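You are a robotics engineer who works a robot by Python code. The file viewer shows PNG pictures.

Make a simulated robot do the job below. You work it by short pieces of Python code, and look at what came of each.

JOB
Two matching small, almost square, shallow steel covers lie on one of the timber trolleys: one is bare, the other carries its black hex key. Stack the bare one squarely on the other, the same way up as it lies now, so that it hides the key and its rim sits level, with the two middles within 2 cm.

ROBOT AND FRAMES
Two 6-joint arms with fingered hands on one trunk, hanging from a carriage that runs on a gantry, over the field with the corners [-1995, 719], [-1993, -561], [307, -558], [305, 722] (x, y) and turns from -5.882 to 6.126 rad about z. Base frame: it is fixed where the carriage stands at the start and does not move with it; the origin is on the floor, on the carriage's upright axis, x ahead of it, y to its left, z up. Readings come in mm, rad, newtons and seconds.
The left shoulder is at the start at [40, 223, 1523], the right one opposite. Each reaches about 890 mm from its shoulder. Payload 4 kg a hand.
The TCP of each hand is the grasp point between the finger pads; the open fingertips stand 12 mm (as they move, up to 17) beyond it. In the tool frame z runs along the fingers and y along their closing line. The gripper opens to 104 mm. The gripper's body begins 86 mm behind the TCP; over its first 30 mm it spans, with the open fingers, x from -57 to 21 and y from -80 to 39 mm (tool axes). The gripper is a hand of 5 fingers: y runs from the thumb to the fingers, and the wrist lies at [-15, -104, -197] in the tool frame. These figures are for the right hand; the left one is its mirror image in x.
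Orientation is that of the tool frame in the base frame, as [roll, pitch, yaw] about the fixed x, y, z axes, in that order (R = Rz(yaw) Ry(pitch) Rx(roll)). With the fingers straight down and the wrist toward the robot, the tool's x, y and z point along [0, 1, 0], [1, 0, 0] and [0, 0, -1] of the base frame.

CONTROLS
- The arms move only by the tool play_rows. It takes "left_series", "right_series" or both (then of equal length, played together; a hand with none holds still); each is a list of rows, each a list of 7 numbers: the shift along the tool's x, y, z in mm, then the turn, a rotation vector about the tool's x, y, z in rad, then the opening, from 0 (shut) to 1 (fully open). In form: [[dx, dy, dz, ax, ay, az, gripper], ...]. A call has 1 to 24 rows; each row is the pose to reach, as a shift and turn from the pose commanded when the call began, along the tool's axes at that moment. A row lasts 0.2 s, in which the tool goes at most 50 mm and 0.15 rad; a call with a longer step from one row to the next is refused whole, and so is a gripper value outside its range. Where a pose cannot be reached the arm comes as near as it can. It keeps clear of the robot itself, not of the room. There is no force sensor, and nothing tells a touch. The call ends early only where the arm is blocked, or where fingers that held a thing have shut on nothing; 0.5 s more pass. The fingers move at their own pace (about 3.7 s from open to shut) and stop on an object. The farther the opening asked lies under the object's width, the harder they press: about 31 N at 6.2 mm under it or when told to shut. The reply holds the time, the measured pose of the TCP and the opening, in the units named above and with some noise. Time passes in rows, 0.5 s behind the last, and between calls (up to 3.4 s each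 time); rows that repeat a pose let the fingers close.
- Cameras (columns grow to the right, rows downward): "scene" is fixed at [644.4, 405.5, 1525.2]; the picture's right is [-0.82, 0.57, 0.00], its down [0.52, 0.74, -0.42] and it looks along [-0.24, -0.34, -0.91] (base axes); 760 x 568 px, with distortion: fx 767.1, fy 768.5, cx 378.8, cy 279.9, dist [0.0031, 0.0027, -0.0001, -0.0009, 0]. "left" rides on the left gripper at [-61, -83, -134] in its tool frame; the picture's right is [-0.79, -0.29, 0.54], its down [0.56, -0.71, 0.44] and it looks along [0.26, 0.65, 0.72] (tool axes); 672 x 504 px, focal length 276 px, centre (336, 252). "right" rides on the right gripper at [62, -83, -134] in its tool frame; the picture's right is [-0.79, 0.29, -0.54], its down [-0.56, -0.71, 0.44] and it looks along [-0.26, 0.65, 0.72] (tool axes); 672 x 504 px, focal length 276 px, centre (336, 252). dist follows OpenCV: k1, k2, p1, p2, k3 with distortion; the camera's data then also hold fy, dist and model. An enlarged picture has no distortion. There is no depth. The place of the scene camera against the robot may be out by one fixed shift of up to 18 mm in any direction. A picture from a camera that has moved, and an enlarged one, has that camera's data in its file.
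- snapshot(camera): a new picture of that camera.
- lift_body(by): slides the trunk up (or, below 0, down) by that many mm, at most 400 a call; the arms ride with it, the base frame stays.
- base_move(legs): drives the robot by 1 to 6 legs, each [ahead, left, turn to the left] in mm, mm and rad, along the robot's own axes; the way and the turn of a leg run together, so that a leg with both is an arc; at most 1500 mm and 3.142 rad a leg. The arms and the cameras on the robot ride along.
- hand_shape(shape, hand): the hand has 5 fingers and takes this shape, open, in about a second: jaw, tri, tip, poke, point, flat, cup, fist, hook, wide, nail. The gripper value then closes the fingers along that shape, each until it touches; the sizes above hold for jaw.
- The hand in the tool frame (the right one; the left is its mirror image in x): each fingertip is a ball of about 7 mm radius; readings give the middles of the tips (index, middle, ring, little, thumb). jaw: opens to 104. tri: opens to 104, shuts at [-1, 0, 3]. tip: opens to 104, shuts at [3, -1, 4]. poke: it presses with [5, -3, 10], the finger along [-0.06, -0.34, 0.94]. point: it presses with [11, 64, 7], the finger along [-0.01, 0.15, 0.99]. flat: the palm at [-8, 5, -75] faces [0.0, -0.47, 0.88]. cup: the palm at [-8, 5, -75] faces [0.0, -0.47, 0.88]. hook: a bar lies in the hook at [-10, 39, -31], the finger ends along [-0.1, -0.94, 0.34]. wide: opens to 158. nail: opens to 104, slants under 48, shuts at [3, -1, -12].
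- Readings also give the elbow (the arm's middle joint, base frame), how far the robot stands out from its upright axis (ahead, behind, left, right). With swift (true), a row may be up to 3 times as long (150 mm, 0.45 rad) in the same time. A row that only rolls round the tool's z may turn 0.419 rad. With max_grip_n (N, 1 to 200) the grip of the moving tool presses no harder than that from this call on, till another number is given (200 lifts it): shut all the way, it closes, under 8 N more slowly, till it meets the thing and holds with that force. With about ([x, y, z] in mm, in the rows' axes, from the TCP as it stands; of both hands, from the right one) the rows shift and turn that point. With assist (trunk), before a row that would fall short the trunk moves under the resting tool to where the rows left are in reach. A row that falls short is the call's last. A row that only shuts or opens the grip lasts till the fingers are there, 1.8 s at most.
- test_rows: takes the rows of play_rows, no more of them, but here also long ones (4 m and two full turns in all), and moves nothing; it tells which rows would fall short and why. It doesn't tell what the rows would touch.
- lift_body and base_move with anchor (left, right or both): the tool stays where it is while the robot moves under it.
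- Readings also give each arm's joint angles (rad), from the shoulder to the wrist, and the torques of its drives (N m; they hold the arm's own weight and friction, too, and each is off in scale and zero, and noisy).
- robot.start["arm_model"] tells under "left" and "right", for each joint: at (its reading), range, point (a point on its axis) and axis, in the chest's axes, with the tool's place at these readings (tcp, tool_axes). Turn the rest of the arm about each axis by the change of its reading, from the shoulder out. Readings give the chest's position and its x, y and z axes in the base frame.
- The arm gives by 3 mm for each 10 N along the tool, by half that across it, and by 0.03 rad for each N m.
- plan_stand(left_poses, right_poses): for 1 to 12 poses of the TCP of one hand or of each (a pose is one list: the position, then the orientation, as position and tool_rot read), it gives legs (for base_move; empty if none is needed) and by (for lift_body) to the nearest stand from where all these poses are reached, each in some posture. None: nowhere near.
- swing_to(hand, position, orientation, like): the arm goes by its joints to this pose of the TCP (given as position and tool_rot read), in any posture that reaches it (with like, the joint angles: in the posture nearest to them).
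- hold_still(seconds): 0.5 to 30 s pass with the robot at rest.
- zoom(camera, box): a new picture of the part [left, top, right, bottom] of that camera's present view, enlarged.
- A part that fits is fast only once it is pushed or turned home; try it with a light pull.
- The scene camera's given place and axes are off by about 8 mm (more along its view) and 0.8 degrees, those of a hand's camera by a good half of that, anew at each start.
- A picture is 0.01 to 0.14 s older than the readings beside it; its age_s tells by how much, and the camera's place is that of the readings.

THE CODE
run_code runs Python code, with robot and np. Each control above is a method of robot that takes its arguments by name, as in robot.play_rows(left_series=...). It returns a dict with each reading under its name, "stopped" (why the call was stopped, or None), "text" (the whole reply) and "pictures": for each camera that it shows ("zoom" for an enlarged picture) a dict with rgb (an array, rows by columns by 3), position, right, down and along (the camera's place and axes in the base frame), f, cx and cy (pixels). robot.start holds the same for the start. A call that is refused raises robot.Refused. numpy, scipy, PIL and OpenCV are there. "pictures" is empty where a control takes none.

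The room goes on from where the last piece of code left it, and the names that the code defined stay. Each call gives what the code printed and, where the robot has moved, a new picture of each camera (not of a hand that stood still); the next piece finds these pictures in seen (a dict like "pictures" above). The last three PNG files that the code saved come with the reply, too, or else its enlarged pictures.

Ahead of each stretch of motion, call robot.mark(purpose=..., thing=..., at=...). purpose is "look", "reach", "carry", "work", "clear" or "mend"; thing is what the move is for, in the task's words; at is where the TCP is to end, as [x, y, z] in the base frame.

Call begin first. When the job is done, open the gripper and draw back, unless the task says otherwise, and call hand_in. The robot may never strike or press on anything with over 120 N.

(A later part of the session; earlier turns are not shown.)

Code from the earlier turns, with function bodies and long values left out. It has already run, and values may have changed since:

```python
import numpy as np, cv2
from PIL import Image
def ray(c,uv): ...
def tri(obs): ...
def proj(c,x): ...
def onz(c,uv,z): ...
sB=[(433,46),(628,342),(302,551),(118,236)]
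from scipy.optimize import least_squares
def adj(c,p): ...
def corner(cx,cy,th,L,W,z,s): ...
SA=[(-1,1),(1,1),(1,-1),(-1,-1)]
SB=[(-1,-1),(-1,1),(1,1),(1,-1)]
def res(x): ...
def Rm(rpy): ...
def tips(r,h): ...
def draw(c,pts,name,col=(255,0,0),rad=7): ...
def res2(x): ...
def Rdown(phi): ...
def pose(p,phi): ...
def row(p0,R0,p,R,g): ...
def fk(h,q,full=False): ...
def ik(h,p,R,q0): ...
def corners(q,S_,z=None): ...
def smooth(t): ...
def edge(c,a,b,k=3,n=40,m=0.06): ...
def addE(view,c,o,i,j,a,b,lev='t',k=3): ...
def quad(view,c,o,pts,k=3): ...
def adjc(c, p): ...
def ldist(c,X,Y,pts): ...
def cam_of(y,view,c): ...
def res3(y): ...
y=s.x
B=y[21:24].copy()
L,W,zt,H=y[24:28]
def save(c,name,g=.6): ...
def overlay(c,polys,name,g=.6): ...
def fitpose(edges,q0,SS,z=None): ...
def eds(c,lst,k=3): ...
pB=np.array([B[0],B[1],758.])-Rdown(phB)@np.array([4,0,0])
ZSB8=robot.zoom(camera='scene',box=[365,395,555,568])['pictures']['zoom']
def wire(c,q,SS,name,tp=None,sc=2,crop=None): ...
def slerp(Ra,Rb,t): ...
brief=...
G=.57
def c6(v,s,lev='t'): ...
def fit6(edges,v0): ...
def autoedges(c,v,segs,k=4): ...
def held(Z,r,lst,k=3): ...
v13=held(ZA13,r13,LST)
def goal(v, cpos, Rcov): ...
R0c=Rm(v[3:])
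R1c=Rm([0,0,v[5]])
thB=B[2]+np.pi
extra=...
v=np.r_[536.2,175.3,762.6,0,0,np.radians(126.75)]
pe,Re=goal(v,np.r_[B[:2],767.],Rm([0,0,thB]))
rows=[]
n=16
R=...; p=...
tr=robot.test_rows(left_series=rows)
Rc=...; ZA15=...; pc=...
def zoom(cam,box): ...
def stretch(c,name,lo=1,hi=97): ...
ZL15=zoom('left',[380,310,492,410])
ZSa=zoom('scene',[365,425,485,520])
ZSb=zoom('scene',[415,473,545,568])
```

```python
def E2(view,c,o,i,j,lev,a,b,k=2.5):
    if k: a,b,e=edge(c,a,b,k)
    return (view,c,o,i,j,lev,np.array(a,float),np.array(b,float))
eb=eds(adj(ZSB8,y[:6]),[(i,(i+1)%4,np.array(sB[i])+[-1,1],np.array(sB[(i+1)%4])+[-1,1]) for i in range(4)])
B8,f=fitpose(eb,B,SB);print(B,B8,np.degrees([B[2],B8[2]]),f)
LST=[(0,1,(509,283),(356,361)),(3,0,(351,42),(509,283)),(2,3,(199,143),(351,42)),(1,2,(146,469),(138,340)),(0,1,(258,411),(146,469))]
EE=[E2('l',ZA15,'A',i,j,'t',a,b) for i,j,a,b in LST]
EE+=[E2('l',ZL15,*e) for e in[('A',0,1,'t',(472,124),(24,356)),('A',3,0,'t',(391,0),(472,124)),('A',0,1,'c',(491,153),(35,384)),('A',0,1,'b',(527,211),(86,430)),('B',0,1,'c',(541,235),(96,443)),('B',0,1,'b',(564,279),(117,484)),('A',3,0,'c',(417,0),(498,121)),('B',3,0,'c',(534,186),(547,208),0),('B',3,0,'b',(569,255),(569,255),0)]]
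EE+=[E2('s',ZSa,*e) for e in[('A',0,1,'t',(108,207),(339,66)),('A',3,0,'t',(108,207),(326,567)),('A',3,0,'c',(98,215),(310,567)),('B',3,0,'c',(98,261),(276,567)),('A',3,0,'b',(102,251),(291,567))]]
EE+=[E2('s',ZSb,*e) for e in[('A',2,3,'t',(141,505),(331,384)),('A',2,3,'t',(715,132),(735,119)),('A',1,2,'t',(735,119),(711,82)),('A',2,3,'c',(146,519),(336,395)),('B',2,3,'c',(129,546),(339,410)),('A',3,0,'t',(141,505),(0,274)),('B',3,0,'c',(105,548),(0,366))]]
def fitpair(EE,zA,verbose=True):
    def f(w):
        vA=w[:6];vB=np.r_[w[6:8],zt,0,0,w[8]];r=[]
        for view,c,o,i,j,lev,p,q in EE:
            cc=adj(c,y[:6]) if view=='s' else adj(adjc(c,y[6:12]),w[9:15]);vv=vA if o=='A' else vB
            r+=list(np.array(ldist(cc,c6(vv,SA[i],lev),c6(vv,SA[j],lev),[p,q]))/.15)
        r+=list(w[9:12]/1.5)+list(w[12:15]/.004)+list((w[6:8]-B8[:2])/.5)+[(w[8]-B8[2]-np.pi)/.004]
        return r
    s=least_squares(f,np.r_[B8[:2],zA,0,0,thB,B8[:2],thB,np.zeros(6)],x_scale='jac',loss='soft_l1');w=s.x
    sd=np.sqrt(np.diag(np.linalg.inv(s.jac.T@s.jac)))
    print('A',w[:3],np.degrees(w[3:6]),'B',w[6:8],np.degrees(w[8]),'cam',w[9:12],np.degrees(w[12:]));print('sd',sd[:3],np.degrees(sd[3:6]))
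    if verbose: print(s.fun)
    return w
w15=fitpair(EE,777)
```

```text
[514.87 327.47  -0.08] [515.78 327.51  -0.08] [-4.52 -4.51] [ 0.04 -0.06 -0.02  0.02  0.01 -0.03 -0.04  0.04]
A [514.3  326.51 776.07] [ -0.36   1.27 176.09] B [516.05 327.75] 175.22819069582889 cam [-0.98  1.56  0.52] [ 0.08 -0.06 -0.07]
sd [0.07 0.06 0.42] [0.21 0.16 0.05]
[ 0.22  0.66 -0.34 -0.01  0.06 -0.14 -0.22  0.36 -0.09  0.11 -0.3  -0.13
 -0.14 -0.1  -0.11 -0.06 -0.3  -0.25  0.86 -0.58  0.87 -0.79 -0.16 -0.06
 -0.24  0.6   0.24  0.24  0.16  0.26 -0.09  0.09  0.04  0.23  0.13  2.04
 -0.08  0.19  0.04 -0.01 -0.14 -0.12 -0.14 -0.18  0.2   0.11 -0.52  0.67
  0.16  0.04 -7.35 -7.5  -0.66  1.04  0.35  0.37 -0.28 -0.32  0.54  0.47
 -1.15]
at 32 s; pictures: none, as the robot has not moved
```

```python
v=w15[:6];Bc=w15[6:8].copy();thB=np.radians(175.45)
pe,Re=goal(v,np.r_[Bc,zt+H],Rm([0,0,thB]))
robot.mark(purpose='carry',thing='bare steel cover',at=list(map(float,pe)))
rows=[]
for t,z in((.4,775.2),(.8,773.2),(1,771),(1,769.7)):
    p,R=goal(v,np.r_[v[:2]+(Bc-v[:2])*t,z],slerp(Rm(v[3:]),Rm([0,0,thB]),t));rows.append(row(pc,Rc,p,R,G))
r16=robot.play_rows(left_series=rows);brief(r16);pc,Rc=p,R
def shots():
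    Zs=[zoom('left',[240,175,490,460]),zoom('left',[380,310,492,410]),zoom('scene',[365,425,485,520]),zoom('scene',[415,473,545,568])]
    for Z,nm in zip(Zs[1:],'abc'): stretch(Z,nm+'.png')
    return Zs
Z16=shots()
```

```text
{'stopped': None, 'clock': 33.2, 'left_position': [523.5, 326.9, 767.4], 'left_tool_rot': [3.106, 0.059, 3.052], 'left_width': 99.4, 'left_fingertips': [[-11.3, 62.3, 1.3], [10.4, 59.6, 3.2], [30.6, 61.5, -0.6], [52.9, 46.8, -14.7], [0.0, -60.7, 0.7]], 'left_joint torques': [4.42, 2.18, 0.0, 5.05, -0.7, -0.02, -0.2]}
at 33 s; pictures: scene, left, a.png, b.png, c.png
```

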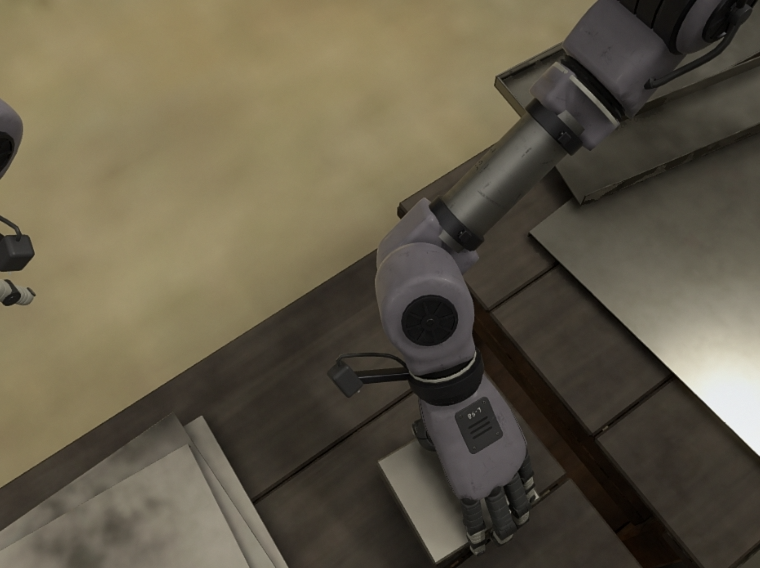

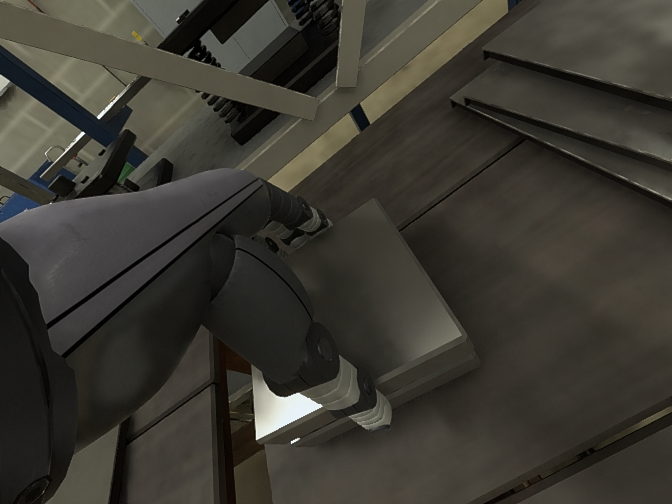

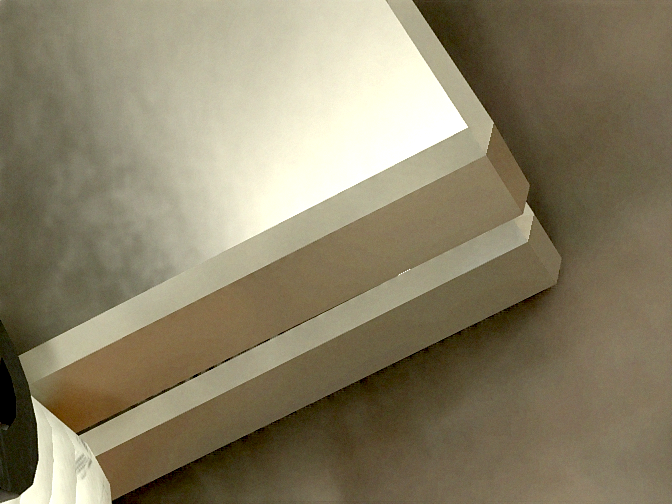

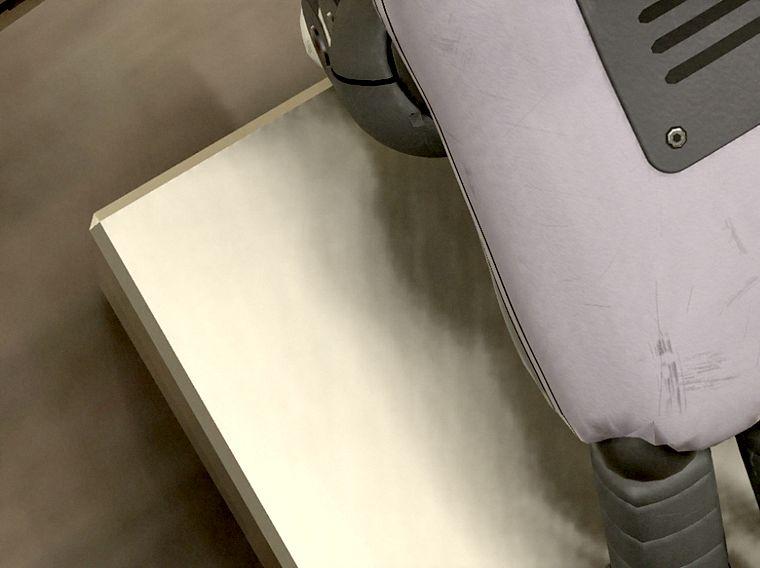

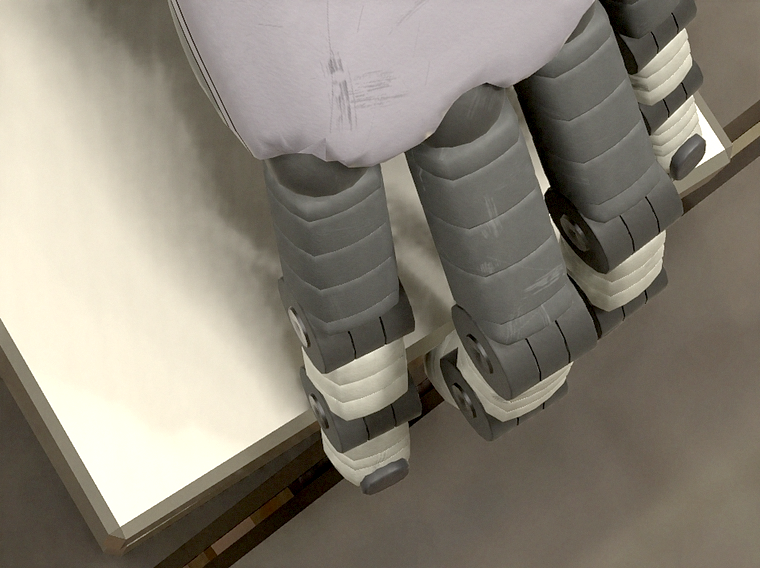

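```python
LST=[(0,1,(508,284),(356,361)),(3,0,(351,42),(508,284)),(2,3,(199,143),(351,42)),(1,2,(144,469),(136,340)),(0,1,(258,411),(144,469))]
EE=[E2('l',Z16[0],'A',i,j,'t',a,b) for i,j,a,b in LST]
EE+=[E2('l',Z16[1],*e) for e in[('A',0,1,'t',(467,127),(20,356)),('A',3,0,'t',(385,0),(467,127)),('A',0,1,'c',(486,155),(30,385)),('A',0,1,'b',(523,214),(80,432)),('B',0,1,'c',(527,242),(96,456)),('B',0,1,'b',(556,285),(112,500)),('A',3,0,'c',(412,0),(493,122)),('B',3,0,'c',(527,203),(533,214),0),('B',3,0,'b',(561,260),(561,260),0)]]
EE+=[E2('s',Z16[2],*e) for e in[('A',0,1,'t',(101,222),(332,87)),('A',3,0,'t',(101,222),(299,567)),('A',3,0,'c',(90,230),(284,567))]]
EE+=[E2('s',Z16[3],*e) for e in[('A',2,3,'t',(120,526),(309,409)),('A',2,3,'t',(703,162),(724,149)),('A',1,2,'t',(724,149),(698,108)),('A',2,3,'c',(126,539),(315,421)),('A',3,0,'t',(120,526),(0,319))]]
w16=fitpair(EE,772);print(pc)
# key in the lower cover's frame
RB_=Rm([0,0,B8[2]])
for uv in[(230,195),(240,210),(312,143),(340,152),(514,385),(500,397)]:
    print(uv,RB_.T@(onz(adj(ZSB8,y[:6]),uv,zt+2.5)-np.r_[B8[:2],zt]))
Zx=zoom('left',[240,375,352,460]);stretch(Zx,'a.png',1,85)
stretch(Z16[0],'b.png')
```

```text
A [517.54 328.17 773.88] [  0.01  -0.23 174.95] B [515.76 327.6 ] 175.42732910069677 cam [0.18 1.16 0.33] [ 0.04 -0.11 -0.03]
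sd [0.09 0.07 0.54] [0.21 0.23 0.05]
[ 0.23  0.73  0.11  0.07 -0.18  0.05  0.01  0.13 -0.11  0.14 -0.29 -0.13
 -0.01 -0.02 -0.05 -0.04  0.4  -2.1  -0.19  0.    0.04  0.21 -0.03 -0.
 -0.89 -0.06  0.41  0.41 -0.03  0.07 -0.18 -0.05 -0.13  0.21  0.07 -0.01
 -0.18 -0.22 -0.16 -0.09  0.18  0.07 -0.02 -0.08  0.12  0.77  0.22  0.17
 -0.5  -0.13 -0.02  0.17 -0.28]
[520.53 326.24 764.75]
(230, 195) [ 21.34 -45.58   2.5 ]
(240, 210) [ 21.11 -40.09   2.5 ]
(312, 143) [ -9.08 -46.3    2.5 ]
(340, 152) [-15.05 -39.48   2.5 ]
(514, 385) [-21.95  45.96   2.5 ]
(500, 397) [-16.41  46.7    2.5 ]
at 33 s; pictures: a.png, b.png
```

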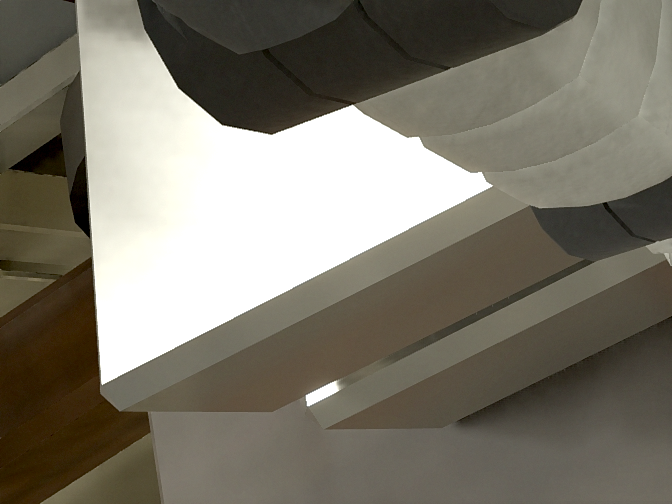

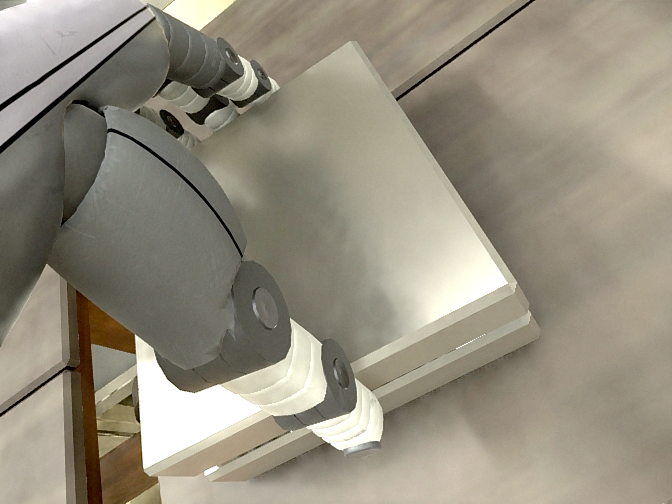

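```python
v=np.r_[516.4,327.9,769.7,0,0,np.radians(175.15)]
Bc=B8[:2].copy();tgt=Bc+(RB_@np.array([-5.5,0,0]))[:2]
pe,Re=goal(v,np.r_[tgt,772.4],Rm([0,0,thB]))
robot.mark(purpose='carry',thing='bare steel cover',at=list(map(float,pe)))
rows=[]
for t,z in((0,772.5),(0,775.5),(.2,776.8),(.6,777),(.92,776.5),(1,775),(1,773.5),(1,772.4)):
    p,R=goal(v,np.r_[v[:2]+(tgt-v[:2])*t,z],slerp(Rm(v[3:]),Rm([0,0,thB]),t));rows.append(row(pc,Rc,p,R,G))
r17=robot.play_rows(left_series=rows);brief(r17);pc,Rc=p,R;print(pc)
Z17=shots()
```

```text
{'stopped': None, 'clock': 35.3, 'left_position': [516.8, 325.8, 769.4], 'left_tool_rot': [3.107, 0.06, 3.064], 'left_width': 99.4, 'left_fingertips': [[-11.3, 62.3, 1.3], [10.4, 59.6, 3.2], [30.4, 61.4, 0.2], [52.9, 46.8, -14.7], [0.0, -60.7, 0.7]], 'left_joint torques': [4.78, 1.99, 0.05, 6.57, -1.22, -0.28, -0.17]}
[514.44 326.3  767.45]
at 35 s; pictures: scene, left, a.png, b.png, c.png
```

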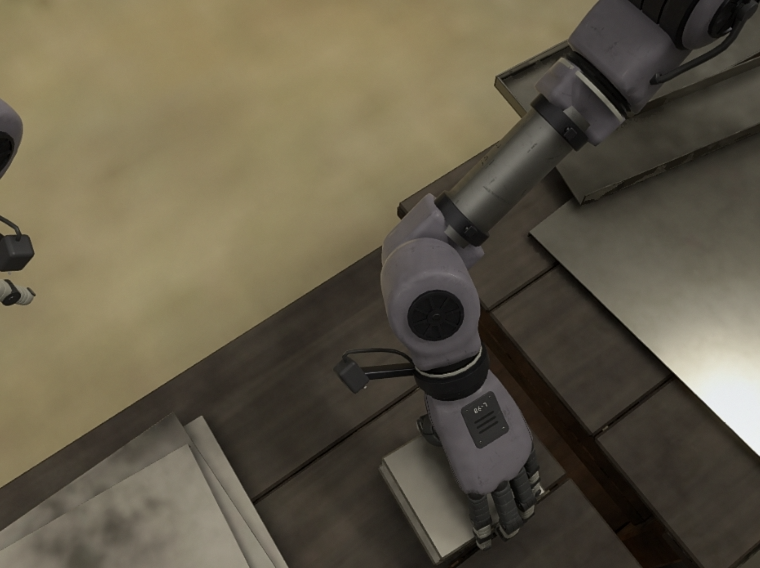

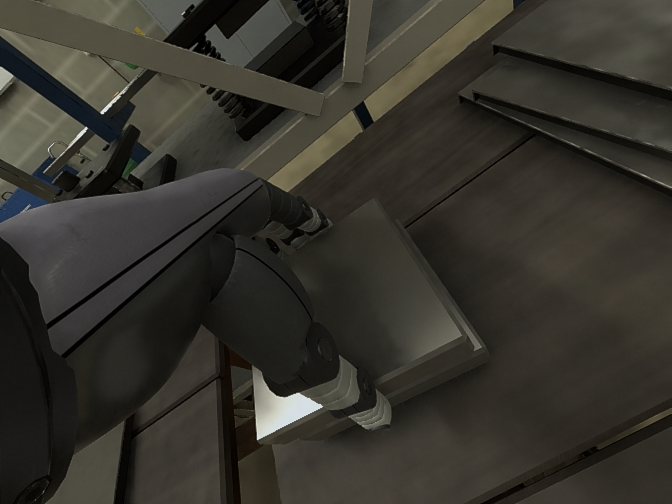

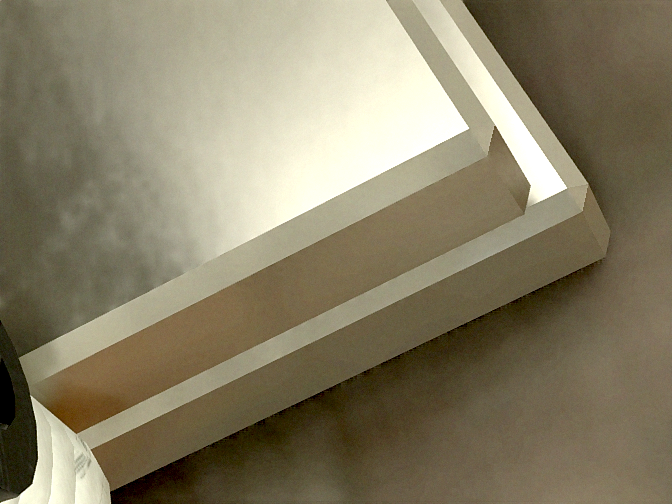

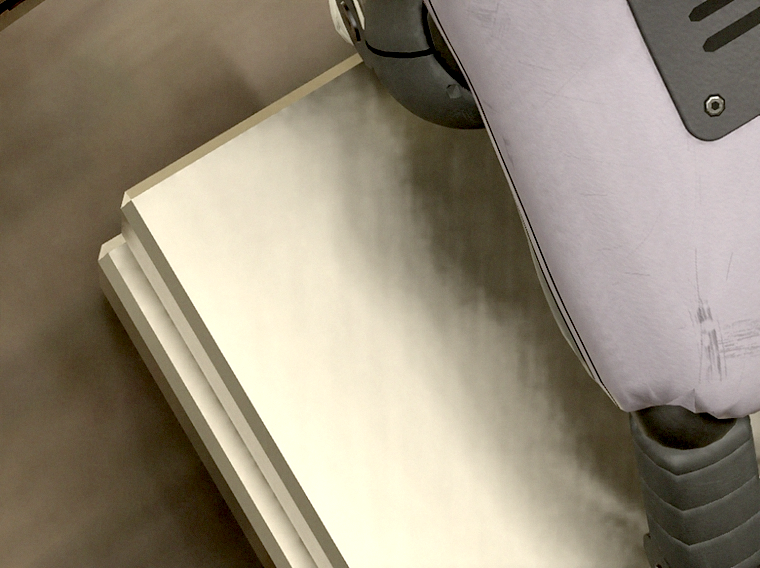

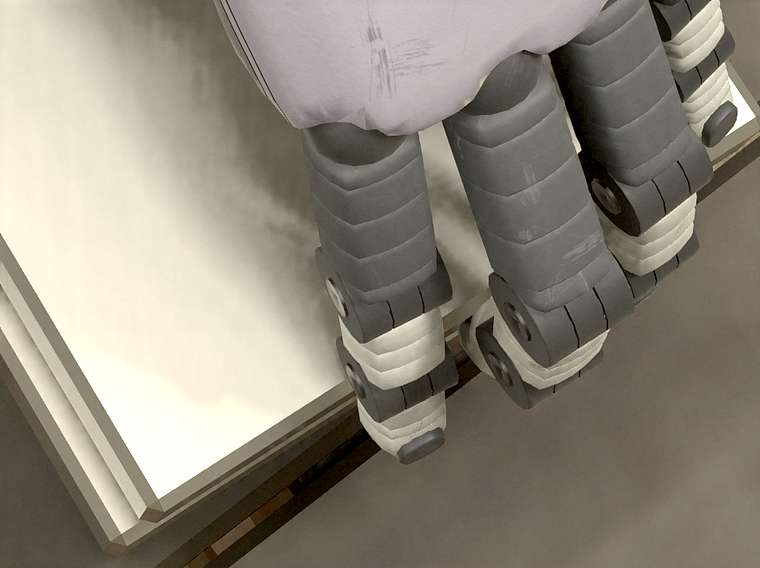

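```python
EE=[E2('l',Z17[0],'A',i,j,'t',a,b) for i,j,a,b in LST]
EE+=[E2('l',Z17[1],*e) for e in[('A',0,1,'t',(468,129),(20,357)),('A',3,0,'t',(385,0),(468,129)),('A',0,1,'c',(487,157),(30,386)),('A',0,1,'b',(524,215),(80,433)),('B',0,1,'c',(581,211),(92,450)),('B',0,1,'b',(605,257),(112,492)),('A',3,0,'c',(412,0),(494,125)),('B',3,0,'t',(439,0),(566,189)),('B',3,0,'c',(461,0),(587,184))]]
EE+=[E2('s',Z17[2],*e) for e in[('A',0,1,'t',(131,201),(363,62)),('A',3,0,'t',(131,201),(349,567)),('A',3,0,'c',(121,209),(333,567)),('B',3,0,'t',(107,253),(291,567))]]
EE+=[E2('s',Z17[3],*e) for e in[('A',2,3,'t',(159,500),(346,380)),('A',2,3,'t',(729,135),(755,117)),('A',1,2,'t',(755,117),(729,77)),('A',2,3,'c',(164,513),(351,392)),('A',3,0,'t',(159,500),(0,235)),('B',3,0,'t',(122,533),(0,327)),('B',2,3,'c',(129,546),(339,410))]]
w17=fitpair(EE,774)
print('offset in B frame',RB_.T@np.r_[w17[:2]-w17[6:8],0])
```

```text
A [510.72 327.69 774.22] [ -0.07   0.04 175.57] B [515.8 327.6] 175.49200108270247 cam [-0.22  1.9  -0.48] [ 0.09 -0.03  0.06]
sd [0.07 0.06 0.38] [0.21 0.18 0.05]
[ 0.34  0.66 -0.2   0.33 -0.25  0.1  -0.22  0.29 -0.18 -0.14 -0.2  -0.15
 -0.12 -0.2   0.05 -0.11 -0.1  -0.22 -0.03 -0.04  0.04 -0.03  0.03 -0.01
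  0.05  0.01  0.05  0.04  0.08  0.41 -0.17  0.05 -0.03  0.25 -0.09 -0.03
  0.06  0.07 -0.07 -0.01 -0.06  0.06  0.18  0.2   0.12 -0.04 -0.01 -0.05
 -0.   -0.1  -0.14  1.27 -0.32  0.39 -0.14  0.26  0.04  0.17  0.  ]
offset in B frame [-5.08 -0.3   0.  ]
at 35 s; pictures: none, as the robot has not moved
```

```python
pend=pc+np.array([-80,0,120])
robot.mark(purpose='clear',thing='bare steel cover',at=list(map(float,pend)))
r18=robot.play_rows(left_series=[[0,0,0,0,0,0,.87]]);brief(r18)
ft=np.array(r18['left_fingertips'])
rows=[];n=8
for i in range(1,n+1):
    t=smooth(i/n);ctrl=pc+[0,0,100]
    p=(1-t)**2*pc+2*t*(1-t)*ctrl+t*t*pend;rows.append(row(pc,Rc,p,Rc,.87))
tr=robot.test_rows(left_series=rows);print(tr['text'])
if ft[:3,1].min()>69 and ft[4,1]<-69 and 'short' not in tr['text']:
    r19=robot.play_rows(left_series=rows);brief(r19);pc=pend
```

```text
{'stopped': None, 'clock': 36.9, 'left_position': [516.9, 324.4, 766.6], 'left_tool_rot': [3.105, 0.06, 3.063], 'left_width': 138.3, 'left_fingertips': [[-13.3, 76.6, -8.7], [10.0, 76.2, -7.5], [33.5, 76.0, -10.6], [58.0, 68.0, -28.0], [0.0, -78.1, -6.5]], 'left_joint torques': [4.57, 1.83, -0.05, 6.06, -1.12, -0.26, -0.14]}
every row is in reach
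left fingertips at the last pose, as now bent (base frame): [[454.0, 401.0, 900.0], [431.0, 402.0, 897.0], [408.0, 404.0, 899.0], [381.0, 398.0, 914.0], [428.0, 248.0, 892.0]]
{'stopped': None, 'clock': 38.8, 'left_position': [434.6, 326.6, 886.5], 'left_tool_rot': [3.105, 0.06, 3.063], 'left_width': 137.5, 'left_fingertips': [[-13.2, 74.5, -7.9], [10.3, 75.6, -7.4], [33.1, 75.6, -10.8], [58.0, 68.0, -28.0], [0.0, -76.2, -6.3]], 'left_joint torques': [0.44, 1.74, 0.0, 6.79, -1.42, 0.0, -0.15]}
at 39 s; pictures: scene, left
```

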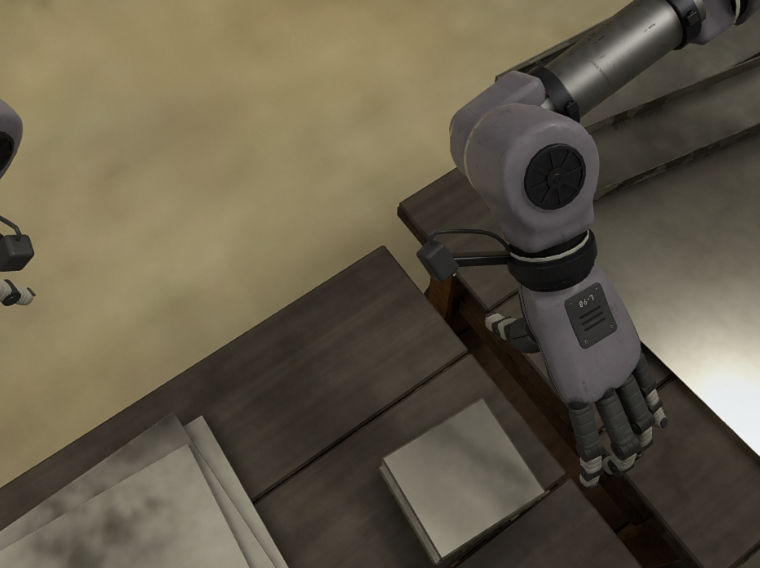

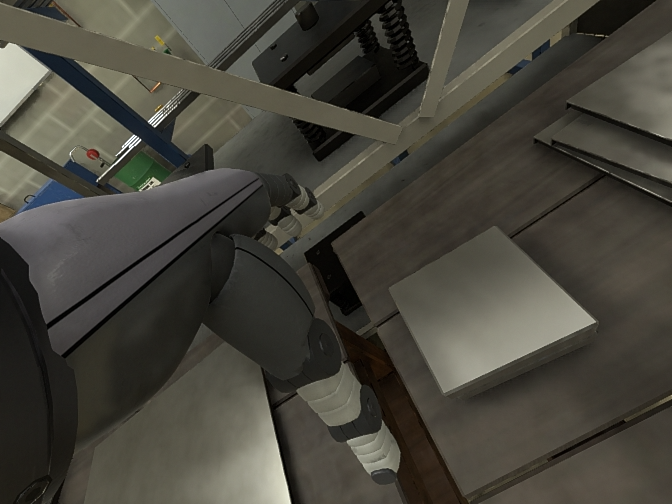

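```python
ZF=zoom('scene',[365,390,560,568]);ZG=zoom('left',[375,215,610,405]);stretch(ZF,'a.png',1,99.5);stretch(ZG,'b.png',1,99.5)
def tozoom(c,Z,uv): return ((uv[0]-c['cx'])/c['f']*Z['f']+Z['cx'],(uv[1]-c['cy'])/c.get('fy',c['f'])*Z['f']+Z['cy'])
ps=proj(adj(ZF,y[:6]),np.array([c6(w17[:6],s) for s in SA]));print(ps)
pl=[tozoom(seen['left'],ZG,u) for u in[(594,321),(443,391),(389,288),(495,227)]];print(pl)
EE=[E2('s',ZF,'A',i,(i+1)%4,'t',ps[i],ps[(i+1)%4],3.5) for i in range(4)]+[E2('l',ZG,'A',i,(i+1)%4,'t',pl[i],pl[(i+1)%4],3) for i in range(4)]
pb=proj(adj(ZF,y[:6]),np.array([c6(np.r_[B8[:2],zt,0,0,thB],s) for s in SA]));EE.append(E2('s',ZF,'B',3,0,'t',pb[3],pb[0]))
wf=fitpair(EE,774);print('offset',np.linalg.norm(wf[:2]-wf[6:8]))
```

```text
[[127.08 218.03]
 [443.65  28.59]
 [641.7  324.77]
 [314.37 534.39]]
[(605.1852994555354, 281.1065335753176), (204.6927404718693, 466.76533575317603), (61.47023593466426, 193.58166969147004), (342.6107078039928, 31.79328493647911)]
A [510.8  327.56 773.74] [  0.25  -0.34 175.6 ] B [515.83 327.51] 175.50765062566646 cam [-0.03  0.21 -0.47] [ 0.12 -0.07  0.12]
sd [0.16 0.11 0.82] [0.29 0.31 0.06]
[-0.39  0.61  0.67 -0.55 -0.05  0.18  0.3  -0.23  0.13  0.76  0.15 -3.61
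  0.21  0.93 -0.86 -0.16  0.01 -0.04 -0.02  0.14 -0.31  0.51 -0.29  0.53
  0.1  -0.01  0.07]
offset 5.030762067887755
at 39 s; pictures: a.png, b.png
```

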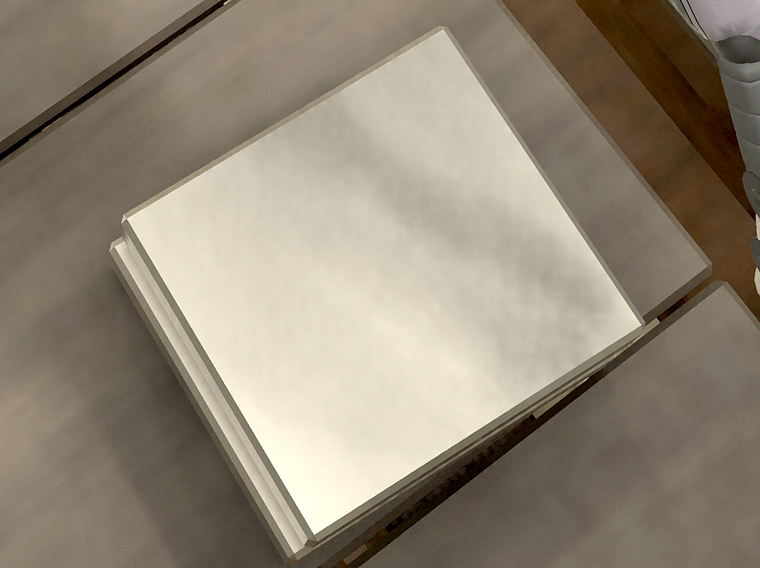

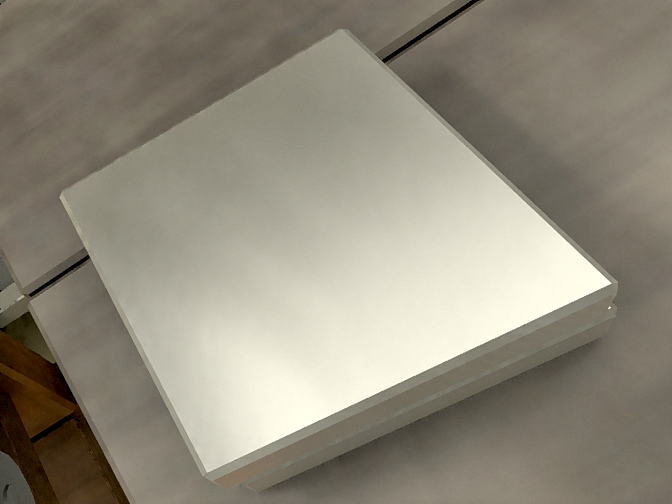

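Request:
hand_in()

```text
Handed in.
```

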